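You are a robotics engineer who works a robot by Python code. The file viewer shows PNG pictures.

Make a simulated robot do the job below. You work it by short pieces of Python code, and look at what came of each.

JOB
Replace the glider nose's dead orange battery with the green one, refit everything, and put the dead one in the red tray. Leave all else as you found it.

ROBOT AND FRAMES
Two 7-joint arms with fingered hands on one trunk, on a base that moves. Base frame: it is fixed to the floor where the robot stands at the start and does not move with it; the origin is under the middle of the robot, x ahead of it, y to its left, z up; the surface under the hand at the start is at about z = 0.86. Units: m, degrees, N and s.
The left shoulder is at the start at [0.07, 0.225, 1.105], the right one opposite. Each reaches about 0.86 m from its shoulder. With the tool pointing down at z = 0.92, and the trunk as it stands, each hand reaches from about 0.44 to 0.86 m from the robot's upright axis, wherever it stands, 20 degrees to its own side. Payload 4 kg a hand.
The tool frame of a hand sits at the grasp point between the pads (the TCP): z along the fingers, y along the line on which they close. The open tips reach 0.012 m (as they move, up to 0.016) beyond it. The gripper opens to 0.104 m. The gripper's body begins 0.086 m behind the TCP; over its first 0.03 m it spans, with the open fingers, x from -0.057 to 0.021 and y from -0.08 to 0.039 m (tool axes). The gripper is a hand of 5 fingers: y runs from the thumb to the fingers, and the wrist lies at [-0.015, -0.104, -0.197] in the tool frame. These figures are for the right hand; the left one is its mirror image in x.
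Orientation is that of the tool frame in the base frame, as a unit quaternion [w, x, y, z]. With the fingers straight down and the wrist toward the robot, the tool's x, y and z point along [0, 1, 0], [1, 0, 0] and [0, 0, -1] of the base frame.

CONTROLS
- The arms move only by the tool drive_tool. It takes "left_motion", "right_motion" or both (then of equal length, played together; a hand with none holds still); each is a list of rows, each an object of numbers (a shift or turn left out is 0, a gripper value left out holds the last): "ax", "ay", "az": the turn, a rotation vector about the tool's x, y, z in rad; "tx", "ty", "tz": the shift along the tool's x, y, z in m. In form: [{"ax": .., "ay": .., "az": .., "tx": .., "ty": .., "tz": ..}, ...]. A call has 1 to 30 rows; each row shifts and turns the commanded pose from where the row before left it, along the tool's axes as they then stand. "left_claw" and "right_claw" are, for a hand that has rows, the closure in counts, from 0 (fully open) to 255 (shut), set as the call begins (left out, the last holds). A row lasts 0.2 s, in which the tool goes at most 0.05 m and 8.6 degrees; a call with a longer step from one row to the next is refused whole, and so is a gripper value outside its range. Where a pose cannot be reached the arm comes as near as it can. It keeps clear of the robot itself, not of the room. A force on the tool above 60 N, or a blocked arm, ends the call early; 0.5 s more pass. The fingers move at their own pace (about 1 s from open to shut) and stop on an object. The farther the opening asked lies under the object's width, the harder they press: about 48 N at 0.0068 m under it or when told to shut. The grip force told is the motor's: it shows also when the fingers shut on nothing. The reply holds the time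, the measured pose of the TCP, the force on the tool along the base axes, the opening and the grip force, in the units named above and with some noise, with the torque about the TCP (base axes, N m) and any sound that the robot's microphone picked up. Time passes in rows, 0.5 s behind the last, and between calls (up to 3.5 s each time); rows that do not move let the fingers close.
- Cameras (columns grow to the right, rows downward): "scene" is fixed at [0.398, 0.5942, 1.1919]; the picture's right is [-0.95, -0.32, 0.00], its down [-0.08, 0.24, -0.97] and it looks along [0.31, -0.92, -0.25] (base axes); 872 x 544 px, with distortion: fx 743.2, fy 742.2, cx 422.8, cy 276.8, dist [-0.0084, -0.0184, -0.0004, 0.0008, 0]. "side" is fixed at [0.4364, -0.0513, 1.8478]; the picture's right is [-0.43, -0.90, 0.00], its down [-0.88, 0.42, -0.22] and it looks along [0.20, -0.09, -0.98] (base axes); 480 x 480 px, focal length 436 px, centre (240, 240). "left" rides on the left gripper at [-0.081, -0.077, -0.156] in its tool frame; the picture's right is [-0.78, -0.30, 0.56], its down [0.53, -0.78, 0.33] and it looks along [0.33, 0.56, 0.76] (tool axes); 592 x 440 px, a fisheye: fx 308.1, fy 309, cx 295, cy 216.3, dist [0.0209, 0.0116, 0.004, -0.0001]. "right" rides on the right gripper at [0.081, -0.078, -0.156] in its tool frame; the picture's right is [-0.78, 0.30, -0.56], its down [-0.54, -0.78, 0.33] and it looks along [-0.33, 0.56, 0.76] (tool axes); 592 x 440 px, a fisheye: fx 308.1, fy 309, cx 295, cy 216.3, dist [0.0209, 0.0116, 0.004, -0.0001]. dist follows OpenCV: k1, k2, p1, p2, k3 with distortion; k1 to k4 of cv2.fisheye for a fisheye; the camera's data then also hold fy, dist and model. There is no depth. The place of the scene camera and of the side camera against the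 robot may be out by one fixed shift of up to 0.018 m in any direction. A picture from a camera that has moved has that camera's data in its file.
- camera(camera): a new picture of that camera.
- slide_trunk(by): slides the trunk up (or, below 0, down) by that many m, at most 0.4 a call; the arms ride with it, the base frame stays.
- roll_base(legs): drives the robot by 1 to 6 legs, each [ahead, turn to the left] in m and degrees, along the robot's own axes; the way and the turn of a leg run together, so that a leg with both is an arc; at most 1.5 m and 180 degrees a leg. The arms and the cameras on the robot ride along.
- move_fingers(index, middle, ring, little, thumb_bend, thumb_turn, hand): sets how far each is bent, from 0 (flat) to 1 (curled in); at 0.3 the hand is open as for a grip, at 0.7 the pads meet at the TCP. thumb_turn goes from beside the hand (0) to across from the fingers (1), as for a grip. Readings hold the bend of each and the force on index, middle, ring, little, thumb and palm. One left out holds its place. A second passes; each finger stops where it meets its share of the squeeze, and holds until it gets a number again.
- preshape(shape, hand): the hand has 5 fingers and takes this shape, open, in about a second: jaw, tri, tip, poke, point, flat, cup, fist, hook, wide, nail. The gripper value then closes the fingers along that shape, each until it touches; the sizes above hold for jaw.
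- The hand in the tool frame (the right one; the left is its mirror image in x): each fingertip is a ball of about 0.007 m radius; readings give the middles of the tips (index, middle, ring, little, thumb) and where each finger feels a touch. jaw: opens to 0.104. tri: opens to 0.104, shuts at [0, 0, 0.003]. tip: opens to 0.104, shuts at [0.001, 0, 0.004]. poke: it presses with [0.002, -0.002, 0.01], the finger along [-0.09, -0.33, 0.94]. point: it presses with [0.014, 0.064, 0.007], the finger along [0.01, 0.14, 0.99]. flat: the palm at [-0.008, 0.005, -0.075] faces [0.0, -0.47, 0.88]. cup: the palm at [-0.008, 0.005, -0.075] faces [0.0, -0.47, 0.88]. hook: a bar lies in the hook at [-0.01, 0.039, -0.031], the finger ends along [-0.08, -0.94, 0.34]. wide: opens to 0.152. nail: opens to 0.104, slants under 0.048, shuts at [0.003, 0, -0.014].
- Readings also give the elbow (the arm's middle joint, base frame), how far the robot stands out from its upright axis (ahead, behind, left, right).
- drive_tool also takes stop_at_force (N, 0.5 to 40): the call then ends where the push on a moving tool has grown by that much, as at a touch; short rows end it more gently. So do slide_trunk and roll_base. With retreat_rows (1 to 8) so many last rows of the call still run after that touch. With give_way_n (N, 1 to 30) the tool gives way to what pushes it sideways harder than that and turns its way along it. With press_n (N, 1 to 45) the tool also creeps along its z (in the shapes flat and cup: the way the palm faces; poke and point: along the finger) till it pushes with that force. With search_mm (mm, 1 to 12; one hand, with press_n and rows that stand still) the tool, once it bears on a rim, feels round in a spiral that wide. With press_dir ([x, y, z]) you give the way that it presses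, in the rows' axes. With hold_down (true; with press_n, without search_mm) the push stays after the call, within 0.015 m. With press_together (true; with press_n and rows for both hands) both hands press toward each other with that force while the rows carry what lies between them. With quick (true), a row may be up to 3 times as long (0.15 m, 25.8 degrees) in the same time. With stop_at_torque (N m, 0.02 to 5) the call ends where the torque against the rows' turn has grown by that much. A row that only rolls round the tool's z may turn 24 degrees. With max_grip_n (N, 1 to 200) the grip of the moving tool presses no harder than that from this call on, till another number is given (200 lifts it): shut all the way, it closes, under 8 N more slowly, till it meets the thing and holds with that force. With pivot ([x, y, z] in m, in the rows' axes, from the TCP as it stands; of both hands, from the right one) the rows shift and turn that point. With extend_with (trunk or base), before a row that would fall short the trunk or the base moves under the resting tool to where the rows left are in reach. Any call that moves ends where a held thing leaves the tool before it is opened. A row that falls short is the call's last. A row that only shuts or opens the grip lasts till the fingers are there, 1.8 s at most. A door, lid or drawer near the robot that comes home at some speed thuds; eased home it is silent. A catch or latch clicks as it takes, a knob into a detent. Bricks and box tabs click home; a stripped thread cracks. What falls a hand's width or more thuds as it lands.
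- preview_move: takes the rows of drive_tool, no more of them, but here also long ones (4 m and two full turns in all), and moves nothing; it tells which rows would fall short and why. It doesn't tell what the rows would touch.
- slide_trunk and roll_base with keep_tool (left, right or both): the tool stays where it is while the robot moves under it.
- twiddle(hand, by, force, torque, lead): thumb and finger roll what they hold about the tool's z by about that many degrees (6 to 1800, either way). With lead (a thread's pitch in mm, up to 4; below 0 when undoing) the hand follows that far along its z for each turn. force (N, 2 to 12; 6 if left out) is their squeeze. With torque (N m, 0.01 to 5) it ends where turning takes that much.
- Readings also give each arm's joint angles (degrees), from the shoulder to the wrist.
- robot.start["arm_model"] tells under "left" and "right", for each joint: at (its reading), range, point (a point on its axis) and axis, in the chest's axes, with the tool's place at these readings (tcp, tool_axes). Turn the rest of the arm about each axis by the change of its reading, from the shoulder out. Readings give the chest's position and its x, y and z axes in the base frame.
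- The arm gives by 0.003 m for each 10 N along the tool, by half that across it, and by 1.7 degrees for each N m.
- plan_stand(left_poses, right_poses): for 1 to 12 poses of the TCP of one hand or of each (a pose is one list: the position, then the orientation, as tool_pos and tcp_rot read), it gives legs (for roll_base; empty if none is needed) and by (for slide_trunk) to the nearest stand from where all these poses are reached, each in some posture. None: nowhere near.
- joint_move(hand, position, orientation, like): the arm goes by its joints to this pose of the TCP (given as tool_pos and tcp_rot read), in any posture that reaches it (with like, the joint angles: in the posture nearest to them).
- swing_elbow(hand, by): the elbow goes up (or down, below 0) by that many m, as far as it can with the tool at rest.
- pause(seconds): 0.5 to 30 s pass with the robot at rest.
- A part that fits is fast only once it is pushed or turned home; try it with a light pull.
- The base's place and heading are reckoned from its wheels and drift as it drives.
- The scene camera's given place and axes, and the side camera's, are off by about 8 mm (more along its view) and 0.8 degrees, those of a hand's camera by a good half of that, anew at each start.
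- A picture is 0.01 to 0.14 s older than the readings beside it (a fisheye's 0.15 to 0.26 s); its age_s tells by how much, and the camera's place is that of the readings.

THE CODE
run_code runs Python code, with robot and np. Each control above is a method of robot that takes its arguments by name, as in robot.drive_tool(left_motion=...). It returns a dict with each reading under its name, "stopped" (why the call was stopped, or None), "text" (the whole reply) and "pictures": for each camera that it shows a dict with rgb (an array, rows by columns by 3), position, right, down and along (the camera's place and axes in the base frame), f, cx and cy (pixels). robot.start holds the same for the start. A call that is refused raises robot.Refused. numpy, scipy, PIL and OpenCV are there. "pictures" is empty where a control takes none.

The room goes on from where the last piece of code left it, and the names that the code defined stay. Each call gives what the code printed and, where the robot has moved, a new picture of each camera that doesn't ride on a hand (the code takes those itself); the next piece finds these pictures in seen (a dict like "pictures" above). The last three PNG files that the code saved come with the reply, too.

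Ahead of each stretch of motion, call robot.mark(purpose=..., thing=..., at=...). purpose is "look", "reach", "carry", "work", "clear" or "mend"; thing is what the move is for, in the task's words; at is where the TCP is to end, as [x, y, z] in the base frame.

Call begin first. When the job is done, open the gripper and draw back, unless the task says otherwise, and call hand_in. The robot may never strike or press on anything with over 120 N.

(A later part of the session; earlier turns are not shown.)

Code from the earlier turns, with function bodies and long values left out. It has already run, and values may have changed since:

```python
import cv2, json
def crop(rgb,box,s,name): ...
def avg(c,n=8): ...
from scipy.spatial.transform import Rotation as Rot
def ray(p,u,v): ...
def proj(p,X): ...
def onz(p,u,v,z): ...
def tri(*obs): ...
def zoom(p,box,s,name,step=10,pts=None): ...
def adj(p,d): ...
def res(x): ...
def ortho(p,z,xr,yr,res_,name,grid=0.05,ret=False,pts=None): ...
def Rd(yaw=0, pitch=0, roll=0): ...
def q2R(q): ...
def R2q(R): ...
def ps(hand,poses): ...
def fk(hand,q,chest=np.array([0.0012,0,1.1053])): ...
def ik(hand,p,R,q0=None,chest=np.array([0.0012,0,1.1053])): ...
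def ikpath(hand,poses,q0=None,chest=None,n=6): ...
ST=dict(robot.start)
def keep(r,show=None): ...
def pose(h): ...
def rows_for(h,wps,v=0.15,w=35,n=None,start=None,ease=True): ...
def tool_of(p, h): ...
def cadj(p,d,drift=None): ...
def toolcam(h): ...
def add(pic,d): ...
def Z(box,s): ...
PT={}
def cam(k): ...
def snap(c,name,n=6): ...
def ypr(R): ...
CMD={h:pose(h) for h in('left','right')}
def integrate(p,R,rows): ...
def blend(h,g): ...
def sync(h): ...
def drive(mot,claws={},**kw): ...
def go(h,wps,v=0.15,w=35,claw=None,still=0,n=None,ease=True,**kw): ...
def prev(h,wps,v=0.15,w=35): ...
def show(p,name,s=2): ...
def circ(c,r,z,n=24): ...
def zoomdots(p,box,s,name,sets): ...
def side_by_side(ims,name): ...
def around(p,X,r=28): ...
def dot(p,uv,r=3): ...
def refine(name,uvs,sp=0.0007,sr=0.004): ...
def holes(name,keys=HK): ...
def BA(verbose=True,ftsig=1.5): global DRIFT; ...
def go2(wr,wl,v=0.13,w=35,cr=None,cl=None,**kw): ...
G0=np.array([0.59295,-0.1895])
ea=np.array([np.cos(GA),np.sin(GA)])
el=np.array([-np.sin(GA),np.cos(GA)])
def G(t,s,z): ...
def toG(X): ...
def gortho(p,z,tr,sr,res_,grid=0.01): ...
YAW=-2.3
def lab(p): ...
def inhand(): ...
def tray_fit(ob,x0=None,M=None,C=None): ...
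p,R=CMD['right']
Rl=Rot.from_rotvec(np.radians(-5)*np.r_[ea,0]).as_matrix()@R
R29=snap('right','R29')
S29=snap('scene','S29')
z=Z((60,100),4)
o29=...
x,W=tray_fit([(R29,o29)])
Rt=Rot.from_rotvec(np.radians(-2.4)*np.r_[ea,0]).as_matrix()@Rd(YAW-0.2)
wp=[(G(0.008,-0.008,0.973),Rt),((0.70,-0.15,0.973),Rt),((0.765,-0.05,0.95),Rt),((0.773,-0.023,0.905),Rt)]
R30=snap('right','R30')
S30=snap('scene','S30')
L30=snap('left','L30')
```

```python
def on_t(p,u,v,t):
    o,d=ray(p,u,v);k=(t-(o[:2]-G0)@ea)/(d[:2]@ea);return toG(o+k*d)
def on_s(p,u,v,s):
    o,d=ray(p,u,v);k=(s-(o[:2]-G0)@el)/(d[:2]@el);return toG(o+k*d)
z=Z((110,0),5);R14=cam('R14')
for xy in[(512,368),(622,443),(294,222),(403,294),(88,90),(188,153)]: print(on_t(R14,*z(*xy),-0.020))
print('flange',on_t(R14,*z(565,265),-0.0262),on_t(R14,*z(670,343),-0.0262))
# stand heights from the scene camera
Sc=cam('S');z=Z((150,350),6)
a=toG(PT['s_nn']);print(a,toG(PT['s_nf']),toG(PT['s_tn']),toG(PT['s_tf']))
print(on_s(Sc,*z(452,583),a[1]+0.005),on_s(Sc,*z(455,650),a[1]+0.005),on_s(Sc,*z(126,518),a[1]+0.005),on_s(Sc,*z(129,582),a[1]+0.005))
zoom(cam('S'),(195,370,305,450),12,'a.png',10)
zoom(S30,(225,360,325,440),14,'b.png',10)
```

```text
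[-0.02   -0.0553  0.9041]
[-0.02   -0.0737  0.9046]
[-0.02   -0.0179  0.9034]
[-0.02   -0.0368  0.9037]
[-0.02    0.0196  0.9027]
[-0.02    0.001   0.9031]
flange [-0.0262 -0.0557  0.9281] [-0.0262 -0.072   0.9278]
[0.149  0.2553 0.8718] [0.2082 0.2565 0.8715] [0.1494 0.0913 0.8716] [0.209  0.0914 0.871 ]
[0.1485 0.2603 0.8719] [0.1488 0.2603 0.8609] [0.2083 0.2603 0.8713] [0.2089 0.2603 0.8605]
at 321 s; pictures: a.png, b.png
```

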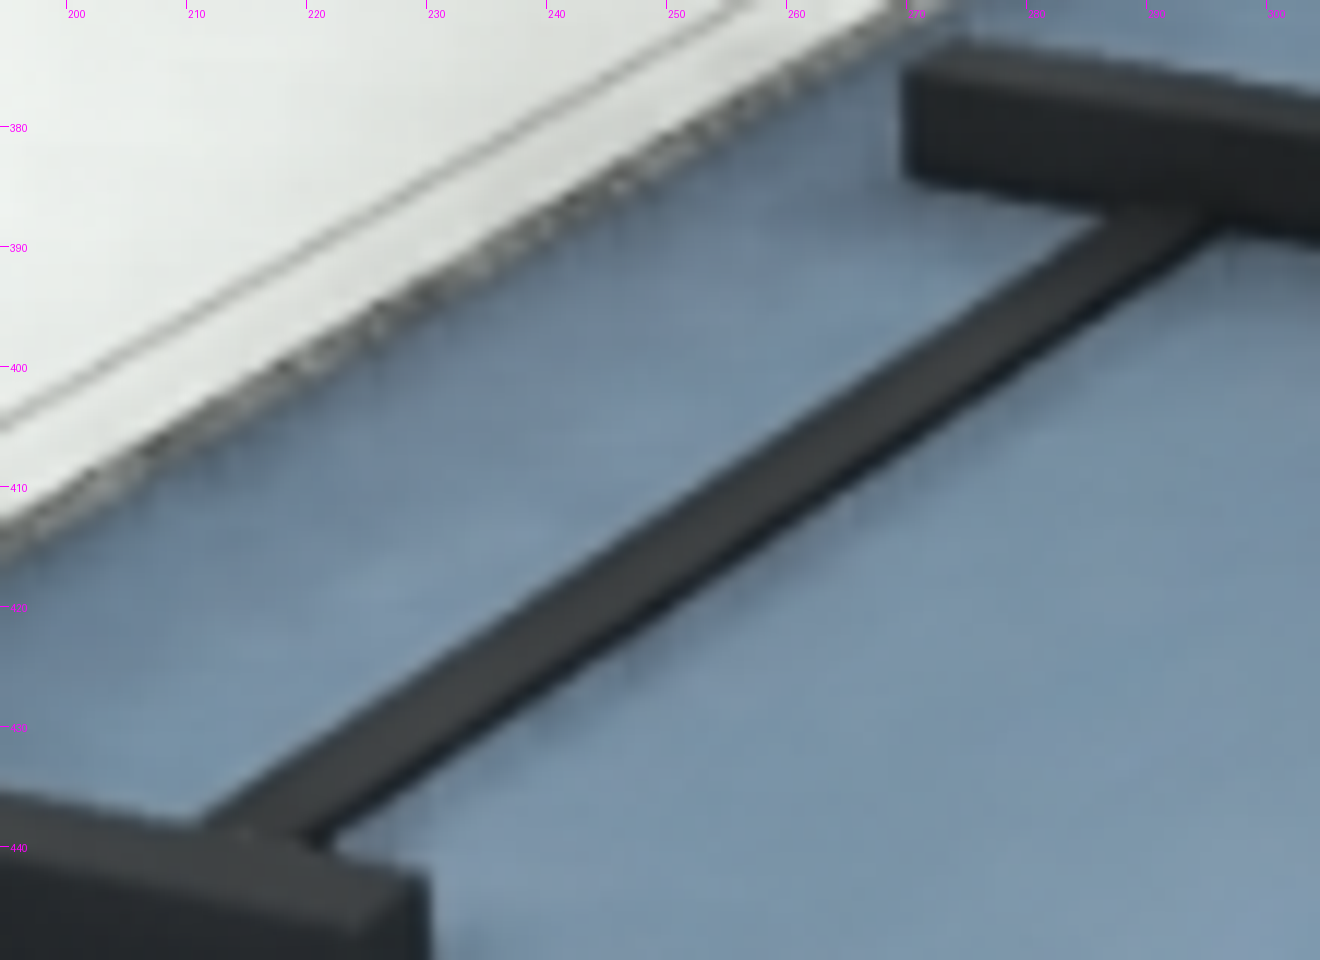

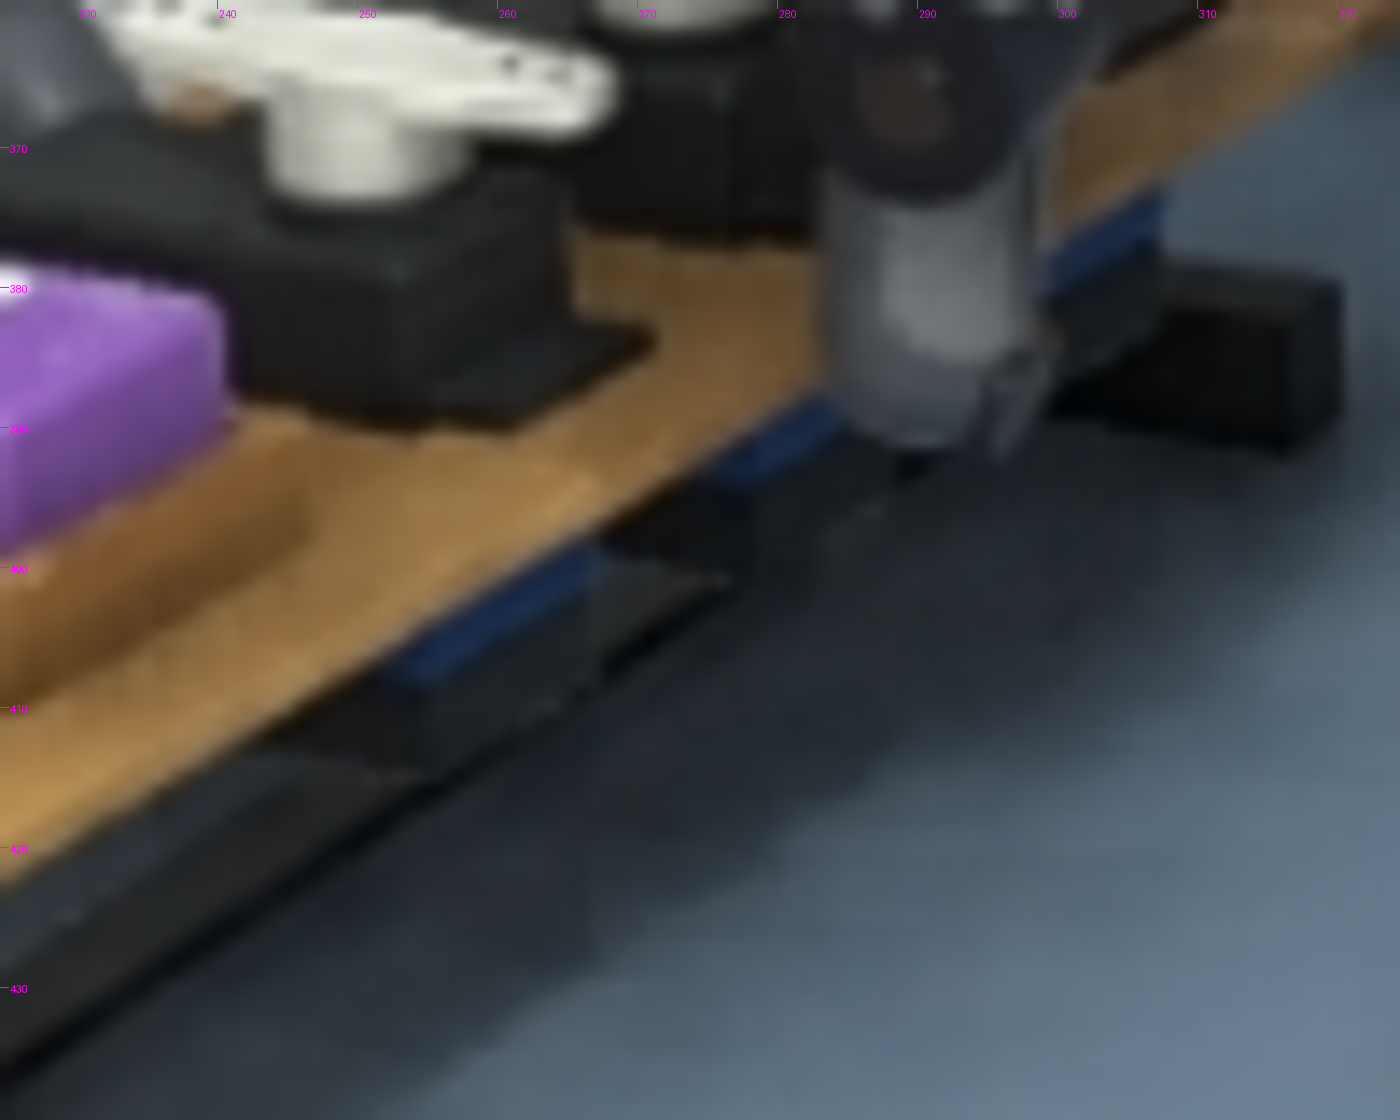

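```python
def corner(p,uv,w=4):
    g=cv2.cvtColor(p['rgb'],cv2.COLOR_RGB2GRAY)
    c=cv2.cornerSubPix(g,np.array([[uv]],np.float32),(w,w),(-1,-1),(3,40,0.01))[0,0]
    return (float(c[0]),float(c[1])) if np.hypot(c[0]-uv[0],c[1]-uv[1])<2.5 else uv
zoom(R30,(60,100,400,390),4,'a.png',10)
z=Z((0,0),2)
o30={'t_ff':z(306,227),'t_fn':z(152,405),'t_rn':z(749,753),'lab1':z(414,364),'lab2':z(469,404),'lab3':z(441,456),'lab4':z(382,415),'h1a':dot(R30,z(570,476))[0],'h1b':dot(R30,z(531,577))[0],'holeF':z(271,334)}
for k in['t_ff','t_fn','t_rn','lab1','lab2','lab3','lab4']: o30[k]=corner(R30,o30[k])
z=Z((140,280),6)
s30={'t_fn':z(386,918),'t_rn':z(1201,424),'holeF':z(243,836),'lab4':z(449,640),'lab3':z(528,596),'lab1':z(358,625),'lab2':z(436,583)}
x0=np.r_[0.18,0.175,-0.022,0,0,0]
x,W=tray_fit([(R30,o30)],x0);print(toG(W['holeF']),toG(W['holeR']))
x,W=tray_fit([(S30,s30)],x0);print(toG(W['holeF']),toG(W['holeR']))
x,W=tray_fit([(R30,o30),(S30,s30)],x0);print(toG(W['holeF']),toG(W['holeR']))
```

```text
shift [ 0.1817  0.1768 -0.0254] rot deg [ 0.89  1.28 -1.17] rms 0.67
[0.1765 0.2846 0.9035] [0.1724 0.0833 0.9006]
shift [ 0.1748  0.1841 -0.0201] rot deg [ 0.95 -0.8  -0.71] rms 0.45
[0.1685 0.2916 0.9091] [0.166  0.0903 0.9057]
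shift [ 0.181   0.1768 -0.0243] rot deg [ 0.93  0.71 -1.08] rms 1.09
[0.1757 0.2846 0.9048] [0.1719 0.0832 0.9017]
at 321 s; pictures: a.png
```

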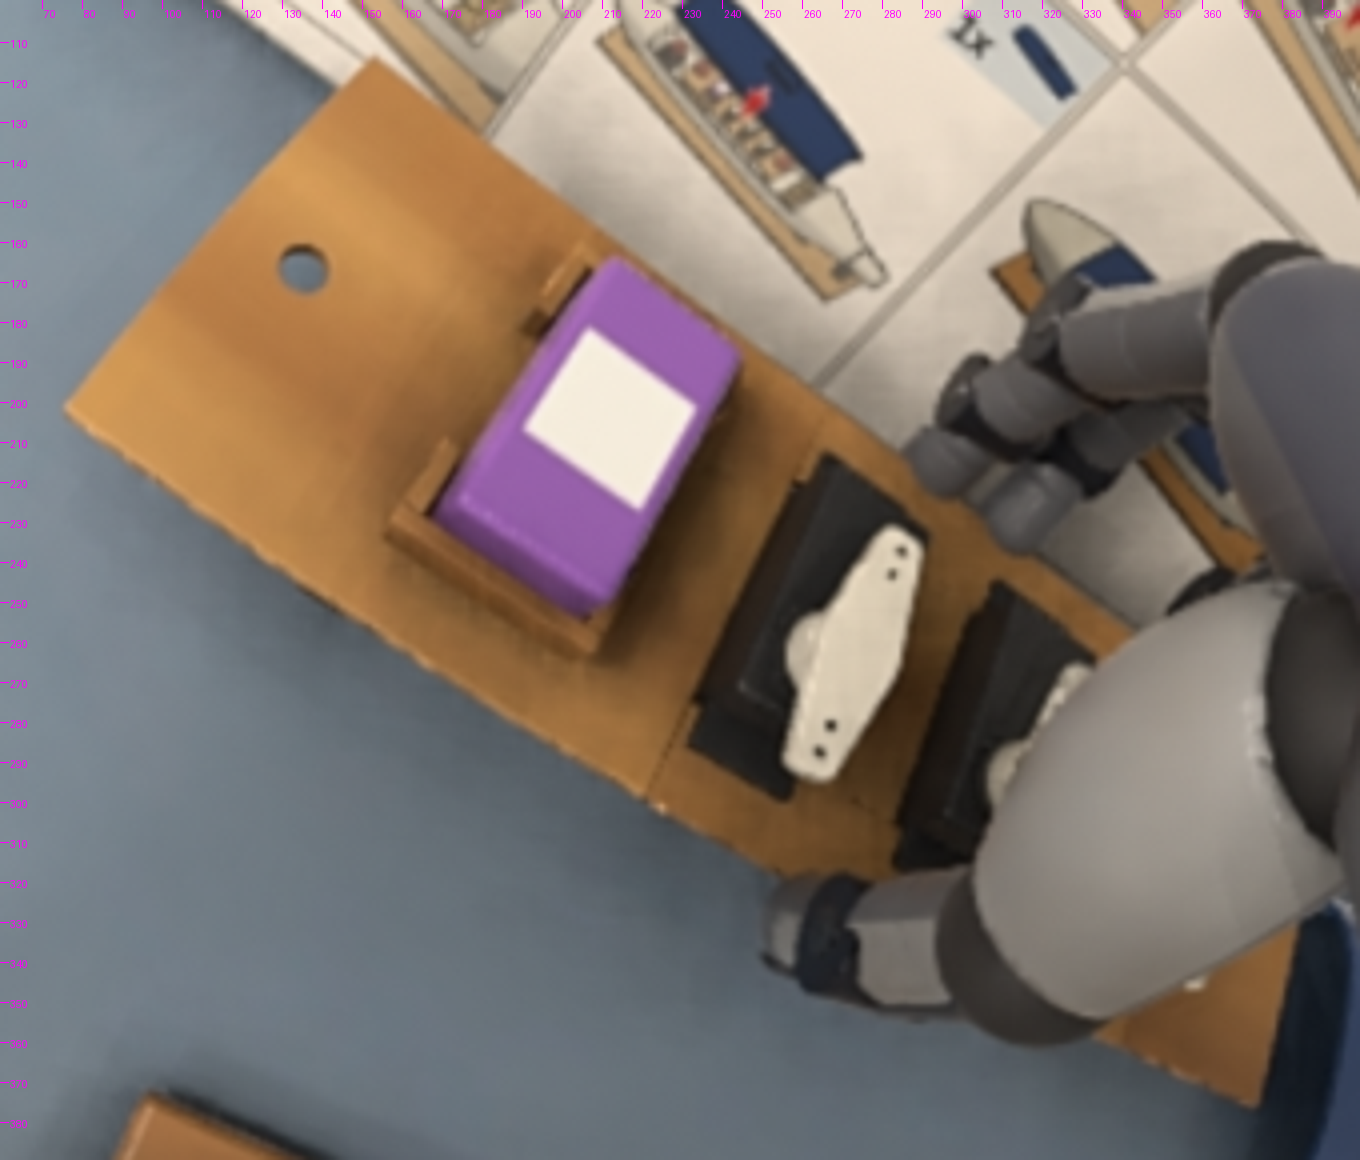

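```python
p,R=CMD['right']
Rt=Rot.from_rotvec(np.radians(-0.9)*np.r_[ea,0]).as_matrix()@Rot.from_euler('z',0.8,degrees=True).as_matrix()@R
q=p+np.r_[-0.028*ea,0]
robot.mark(purpose='carry',thing='servo tray',at=[float(q[0]),float(q[1]),0.887])
go('right',[(q+[0.006,0,-0.004],Rt),(q+[0,0,-0.0135],Rt)],v=0.03)
go('right',[(q+[0,0,-0.023],Rt)],v=0.005,ease=False,stop_at_force=1.8)
keep(robot.pause(seconds=0.5),'right')
print(ST['right_fingertips'],ST['right_touch'],inhand())
R31=snap('right','R31');show(R31,'a.png')
S31=snap('scene','S31');zoom(S31,(160,300,400,480),6,'b.png',10)
```

```text
t=323.0 right pos [0.745, -0.0211, 0.8919] ypr [-1.5, -0.2, -3.3] F [-0.2, -0.7, -2.1] Tq [0.02, -0.02, -0.02] w 0.0584 g 29.4 ff [14.2, 15.9, 0.0, 0.0, 30.1, 0.0]
   > right joints allow a turn about the tool's z of: [80.0, -40.0]
t=325.3 right pos [0.7456, -0.0219, 0.8817] ypr [-1.7, -0.1, -3.4] F [-0.2, 0.7, -0.7] Tq [0.0, -0.02, -0.01] w 0.0583 g 29.8 ff [14.5, 15.3, 0.0, 0.0, 29.7, 0.1]
   > right joints allow a turn about the tool's z of: [80.0, -40.0]
t=325.8 right pos [0.7457, -0.0219, 0.8818] ypr [-1.5, -0.3, -3.4] F [1.2, -0.2, -0.2] Tq [-0.02, -0.02, 0.01] w 0.0583 g 29.9 ff [14.5, 15.2, 0.1, 0.0, 29.7, 0.0]
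[[0.0097, 0.0397, 0.0044], [-0.0084, 0.0404, 0.0035], [-0.025, -0.0029, -0.0662], [-0.0368, -0.0051, -0.0704], [-0.0005, -0.0402, 0.0023]] [[0.0095, 0.0358, 0.0036], [-0.0087, 0.0365, 0.004], None, None, [-0.0011, -0.035, 0.0028]] {'h1a': [-1.1, 1.9], 'h1b': [0.9, -1.2]}
at 326 s; pictures: scene, side, a.png, b.png
```

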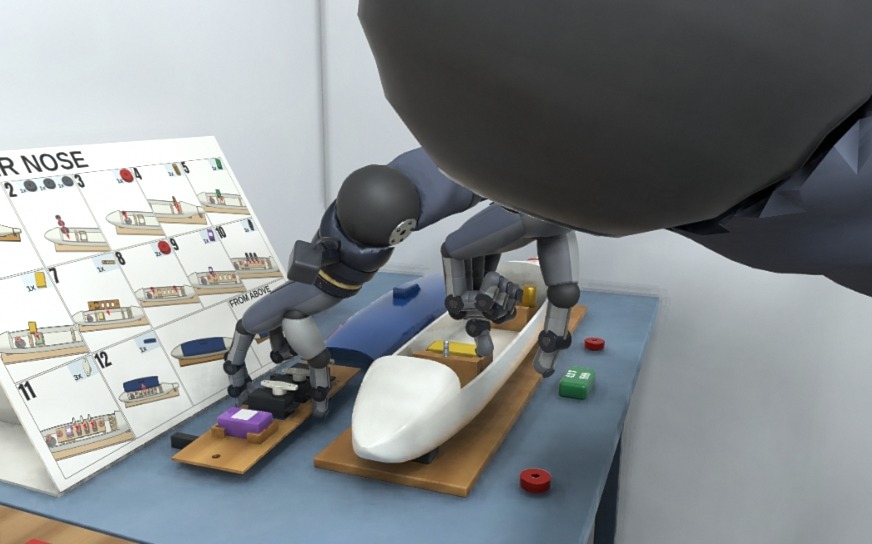

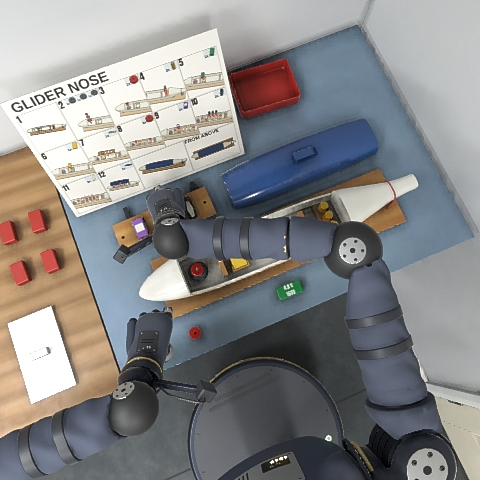

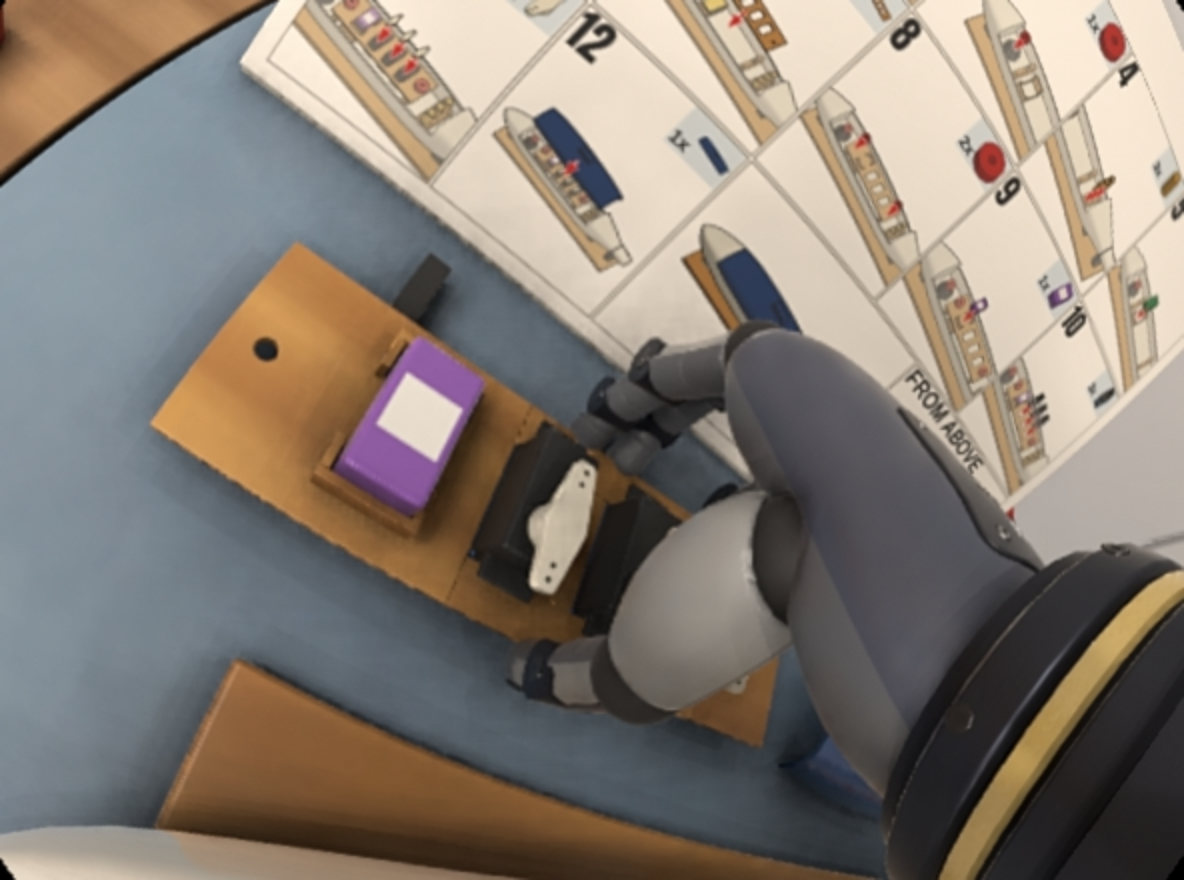

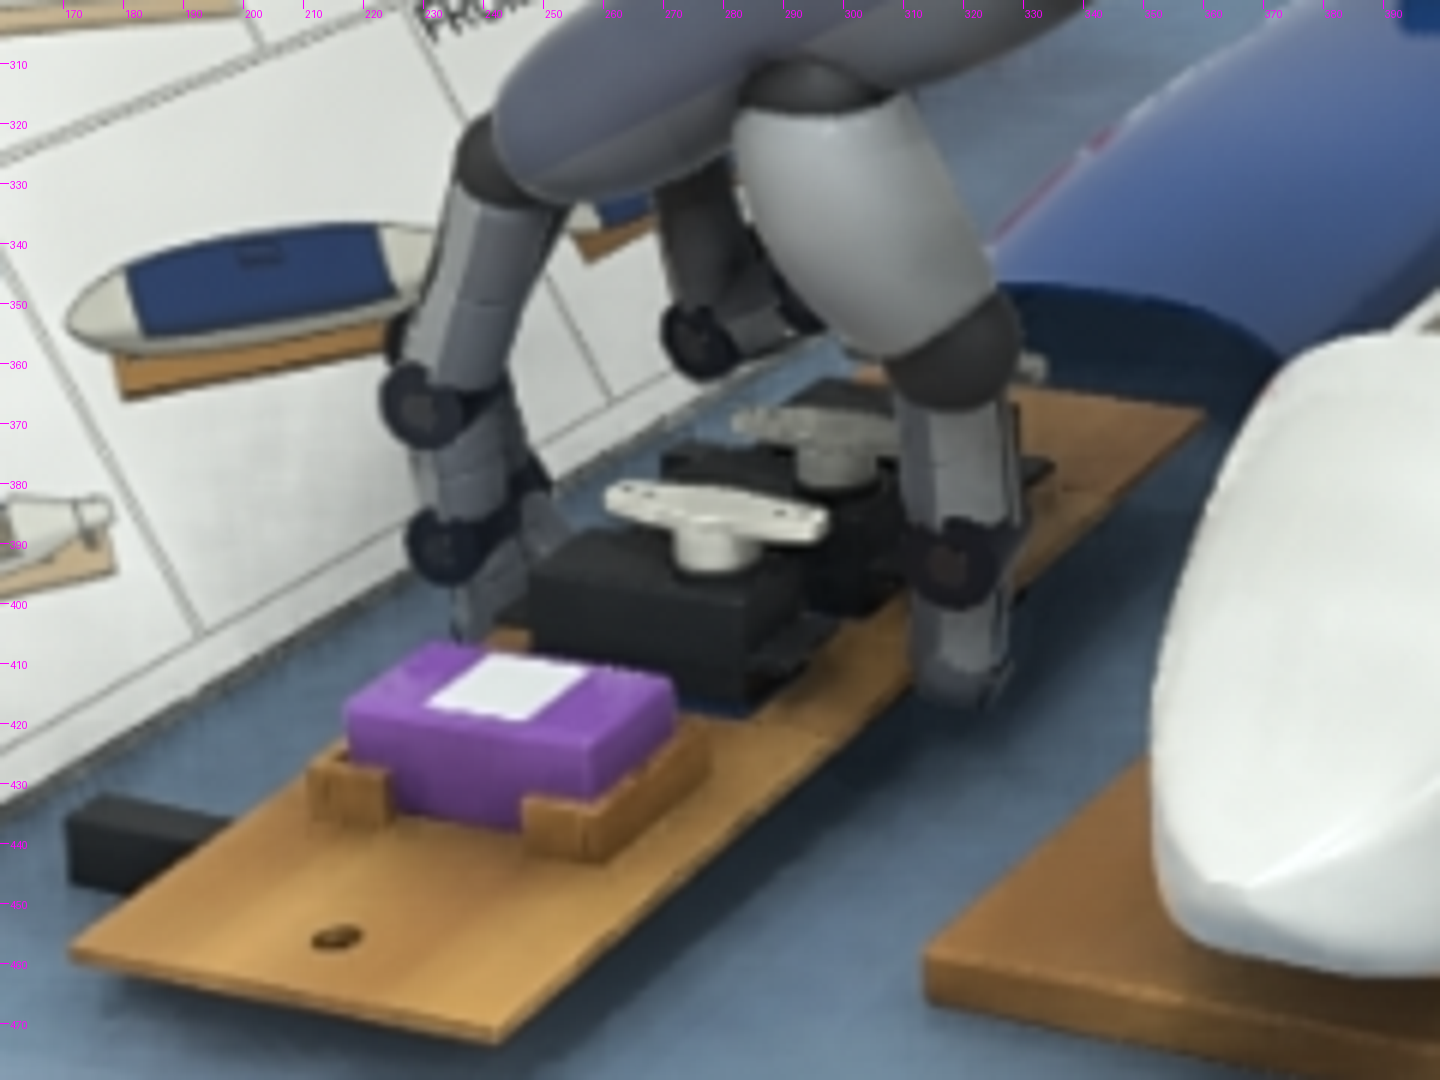

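```python
p,R=CMD['right'];g=toG(p);print(g)
robot.mark(purpose='carry',thing='servo tray',at=list(G(0.158,g[1],0.877)))
go('right',[(p+[0,0,0.009],None),(G(0.158,g[1],0.8925),None)],v=0.02)
R32=snap('right','R32',3);print(inhand())
S32=snap('scene','S32');zoom(S32,(160,330,380,480),6,'a.png',10)
Rt=Rot.from_rotvec(np.radians(2.0)*np.r_[ea,0]).as_matrix()@R
go('right',[(G(0.158,g[1],0.8805),Rt)],v=0.012)
go('right',[(G(0.158,g[1],0.874),Rt)],v=0.005,ease=False,stop_at_force=2.0)
print(ST['right_fingertips'],ST['right_touch'])
R33=snap('right','R33');show(R33,'b.png')
S33=snap('scene','S33');zoom(S33,(160,330,380,480),6,'c.png',10)
```

```text
[0.1453 0.1735 0.8821]
t=327.7 right pos [0.7577, -0.0236, 0.8912] ypr [-1.6, -0.4, -3.2] F [-2.7, 0.1, -0.4] Tq [0.0, 0.08, 0.01] w 0.0583 g 29.7 ff [14.1, 13.7, 0.1, 0.1, 30.4, 0.1]
   > right joints allow a turn about the tool's z of: [70.0, -40.0]
{'h1a': [0.3, 0.7], 'h1b': [0.7, 0.0]}
t=329.7 right pos [0.7582, -0.0237, 0.88] ypr [-1.6, 0.3, -1.7] F [0.6, 0.4, -0.8] Tq [0.02, -0.01, -0.01] w 0.0583 g 29.6 ff [14.5, 15.1, 0.0, 0.0, 29.7, 0.1]
   > right joints allow a turn about the tool's z of: [70.0, -40.0]
STOPPED: stopped in row 6 (right hand): the force on the tool changed by as much as was asked; the commanded pose now lies on the row's line, as far along as the tool got
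t=331.3 right pos [0.7577, -0.0232, 0.8783] ypr [-1.5, 0.3, -1.3] F [-0.4, 0.0, 0.7] Tq [0.01, -0.04, -0.01] w 0.0583 g 30.0 ff [14.5, 15.2, 0.1, 0.0, 29.7, 0.0]
   > right joints allow a turn about the tool's z of: [70.0, -40.0]
   > stopped in row 6 (right hand): the force on the tool changed by as much as was asked; the commanded pose now lies on the row's line, as far along as the tool got
[[0.0097, 0.0397, 0.0044], [-0.0093, 0.0404, 0.0043], [-0.025, -0.0029, -0.0662], [-0.0368, -0.0051, -0.0704], [-0.0001, -0.0403, 0.0033]] [[0.0093, 0.0365, 0.0042], [-0.009, 0.036, 0.0038], None, None, [0.0007, -0.036, 0.0031]]
at 331 s; pictures: scene, side, a.png, b.png, c.png
```

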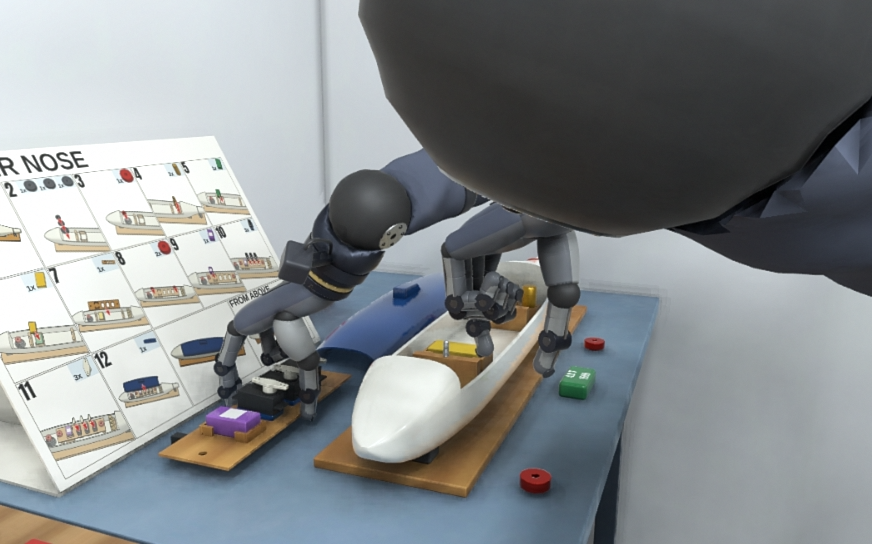

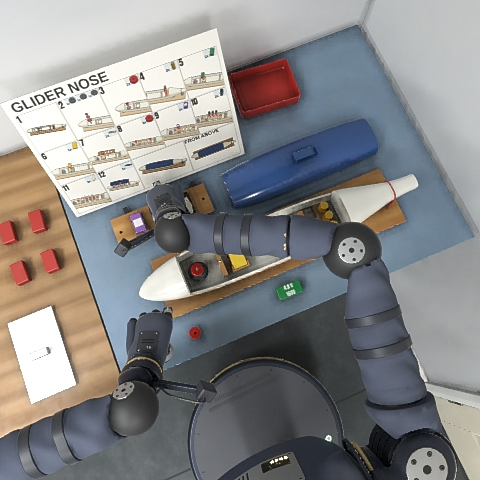

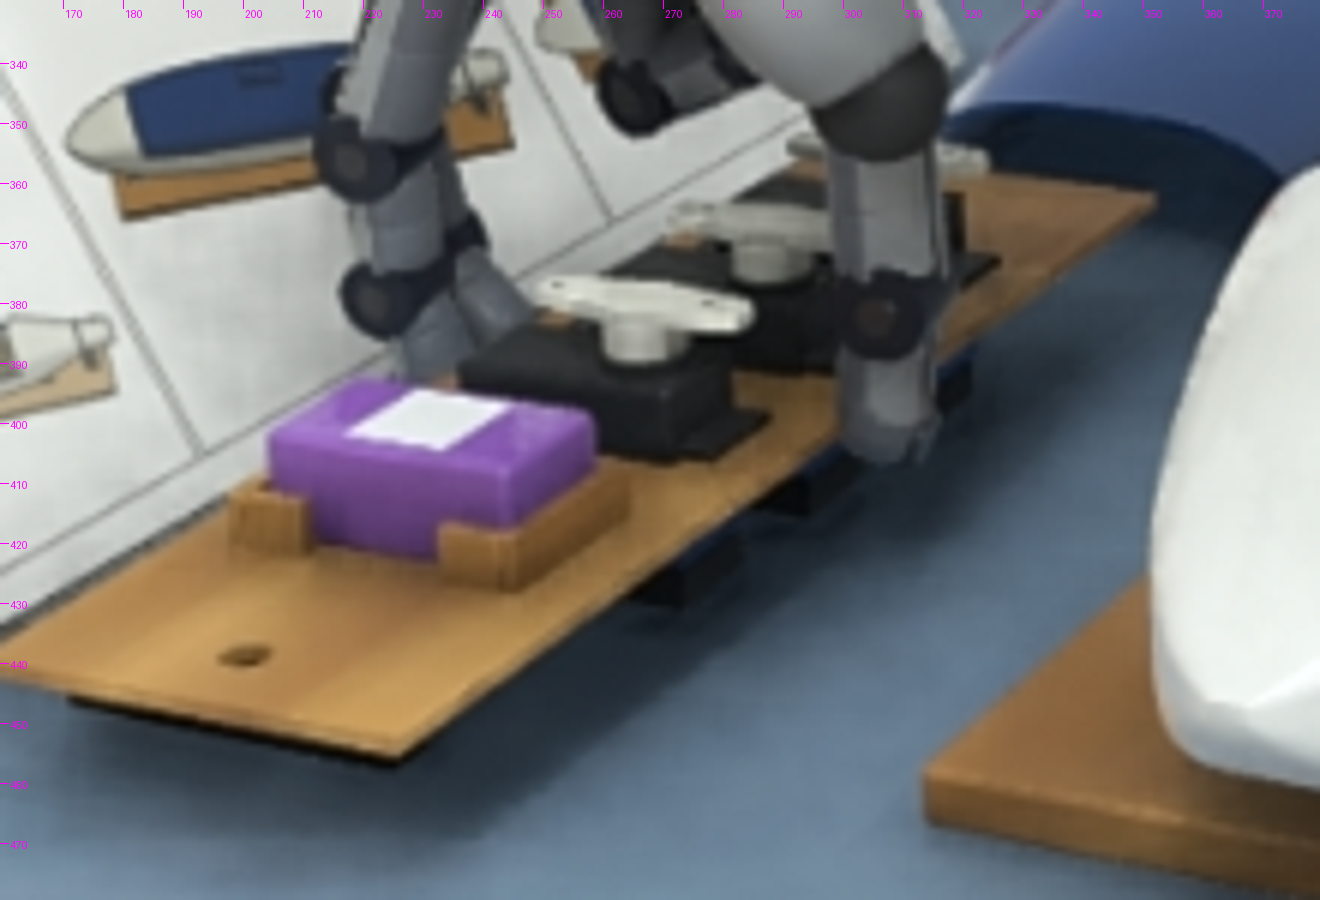

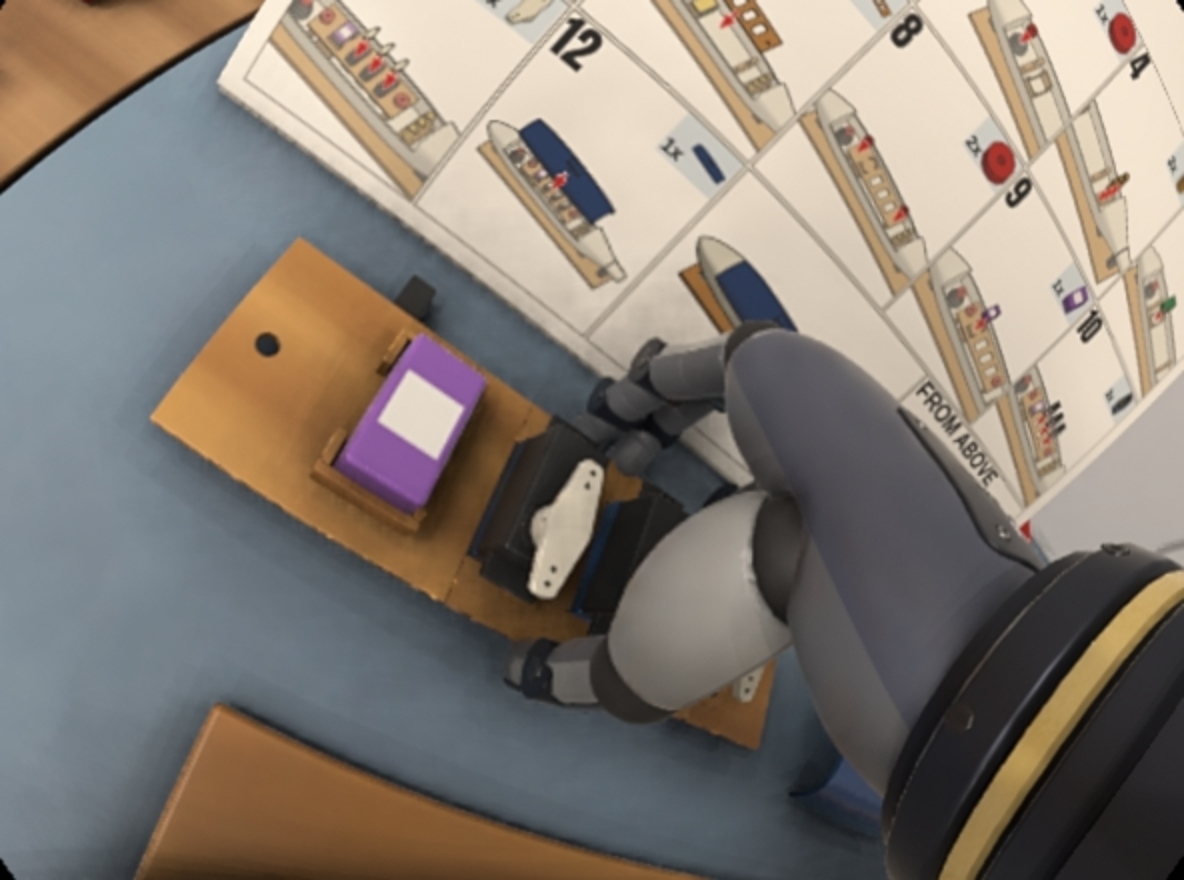

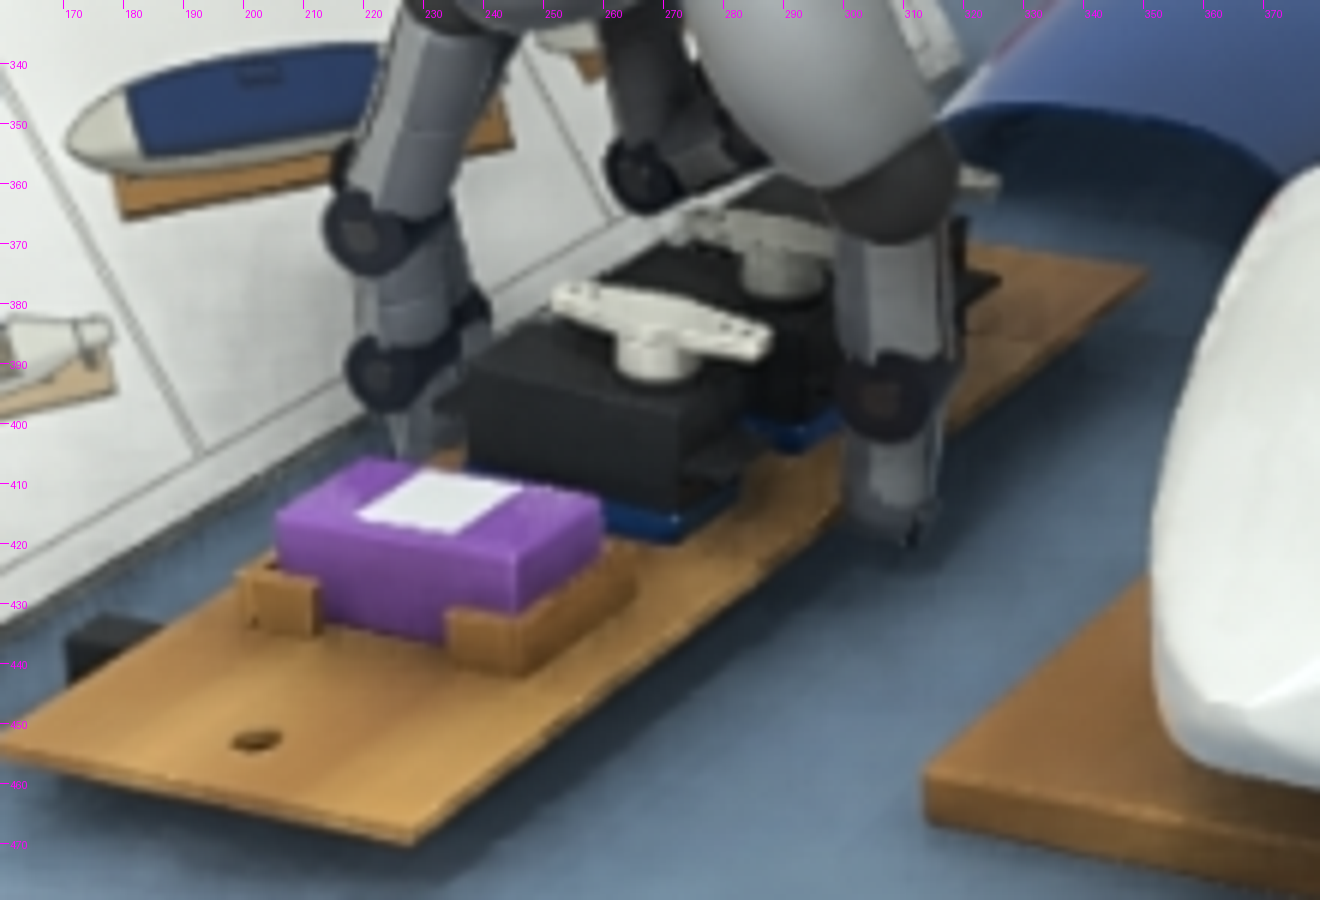

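```python
z=Z((0,0),2)
def trayobs(p,guess):
    o={k:corner(p,uv) if k!='holeF' else uv for k,uv in guess.items()};return o
o33=trayobs(R33,{'t_ff':z(302,236),'t_fn':z(150,417),'t_rn':z(756,749),'lab1':z(411,370),'lab2':z(465,409),'lab3':z(437,462),'lab4':z(379,422),'holeF':z(267,345)})
z=Z((160,330),6)
s33={'t_fn':z(414,833),'t_rn':z(1146,268),'holeF':z(257,740),'lab4':z(455,532),'lab3':z(524,487),'lab1':z(357,515),'lab2':z(428,471)}
x0=np.r_[0.165,0.17,-0.05,0,0,0]
x,W=tray_fit([(R33,o33),(S33,s33)],x0);print({k:toG(W[k]).tolist() for k in['holeF','holeR','t_ff','t_fn','t_rf','t_rn']})
L33=snap('left','L33');zoom(L33,(200,20,360,200),7,'a.png',10)
```

```text
shift [ 0.1642  0.1752 -0.0522] rot deg [ 0.41 -0.25  0.96] rms 0.67
{'holeF': [0.1553, 0.2824, 0.876], 'holeR': [0.1587, 0.081, 0.8745], 't_ff': [0.1909, 0.2966, 0.8762], 't_fn': [0.1193, 0.2954, 0.8759], 't_rf': [0.1947, 0.068, 0.8746], 't_rn': [0.1231, 0.0668, 0.8743]}
at 331 s; pictures: a.png
```

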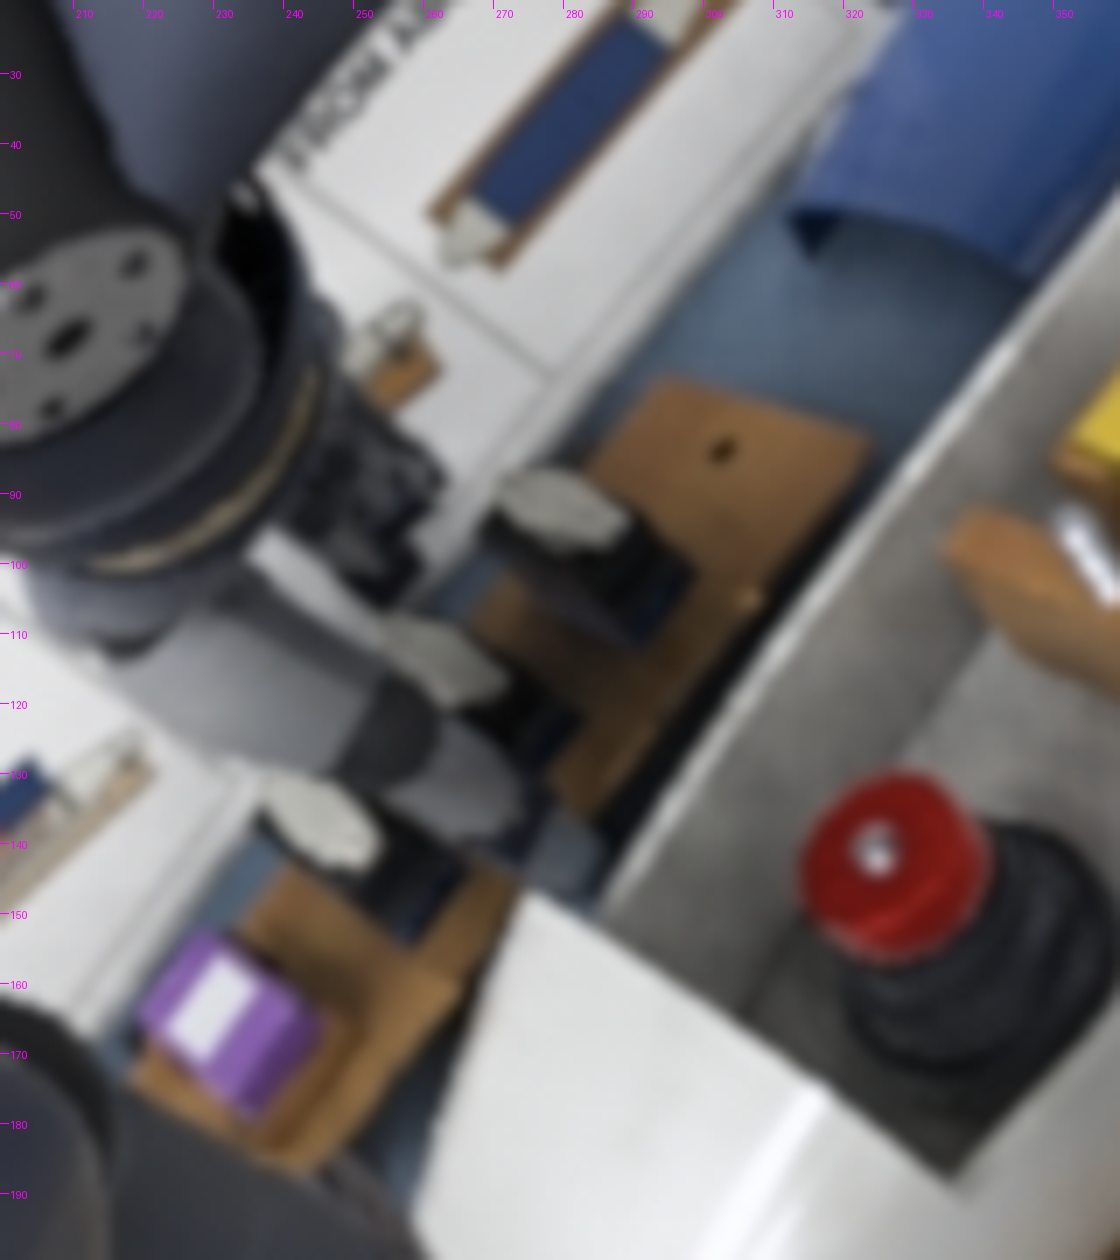

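```python
TRAY_DOWN=CMD['right']
robot.mark(purpose='clear',thing='servo tray',at=[0.66,-0.15,0.99])
go('right',[],still=2,claw=60)
S34=snap('scene','S34');zoom(S34,(160,330,380,480),6,'c.png',10)
p,R=CMD['right']
go('right',[(p+[0,0,0.045],None),((0.72,-0.07,0.985),Rd(YAW)),((0.665,-0.16,0.995),Rd(YAW))],v=0.11)
R35=snap('right','R35');show(R35,'a.png')
zoom(R35,around(R35,G(0,0.065,0.92),70),8,'b.png',10)
```

```text
t=332.8 right pos [0.7579, -0.0232, 0.8779] ypr [-1.5, 0.3, -1.3] F [-0.6, -0.1, -0.4] Tq [-0.01, -0.01, -0.01] w 0.0783 g 0.0 ff [0.0, 0.0, 0.1, 0.1, 0.0, 0.0]
   > right joints allow a turn about the tool's z of: [70.0, -40.0]
t=335.6 right pos [0.6644, -0.1598, 0.995] ypr [-2.5, -0.2, -0.2] F [-0.2, -0.1, -0.1] Tq [0.02, -0.02, -0.01] w 0.0784 g 0.1 ff [0.1, 0.0, 0.0, 0.0, 0.0, 0.1]
   > right joints allow a turn about the tool's z of: [140.0, -40.0]
at 336 s; pictures: scene, side, c.png, a.png, b.png
```

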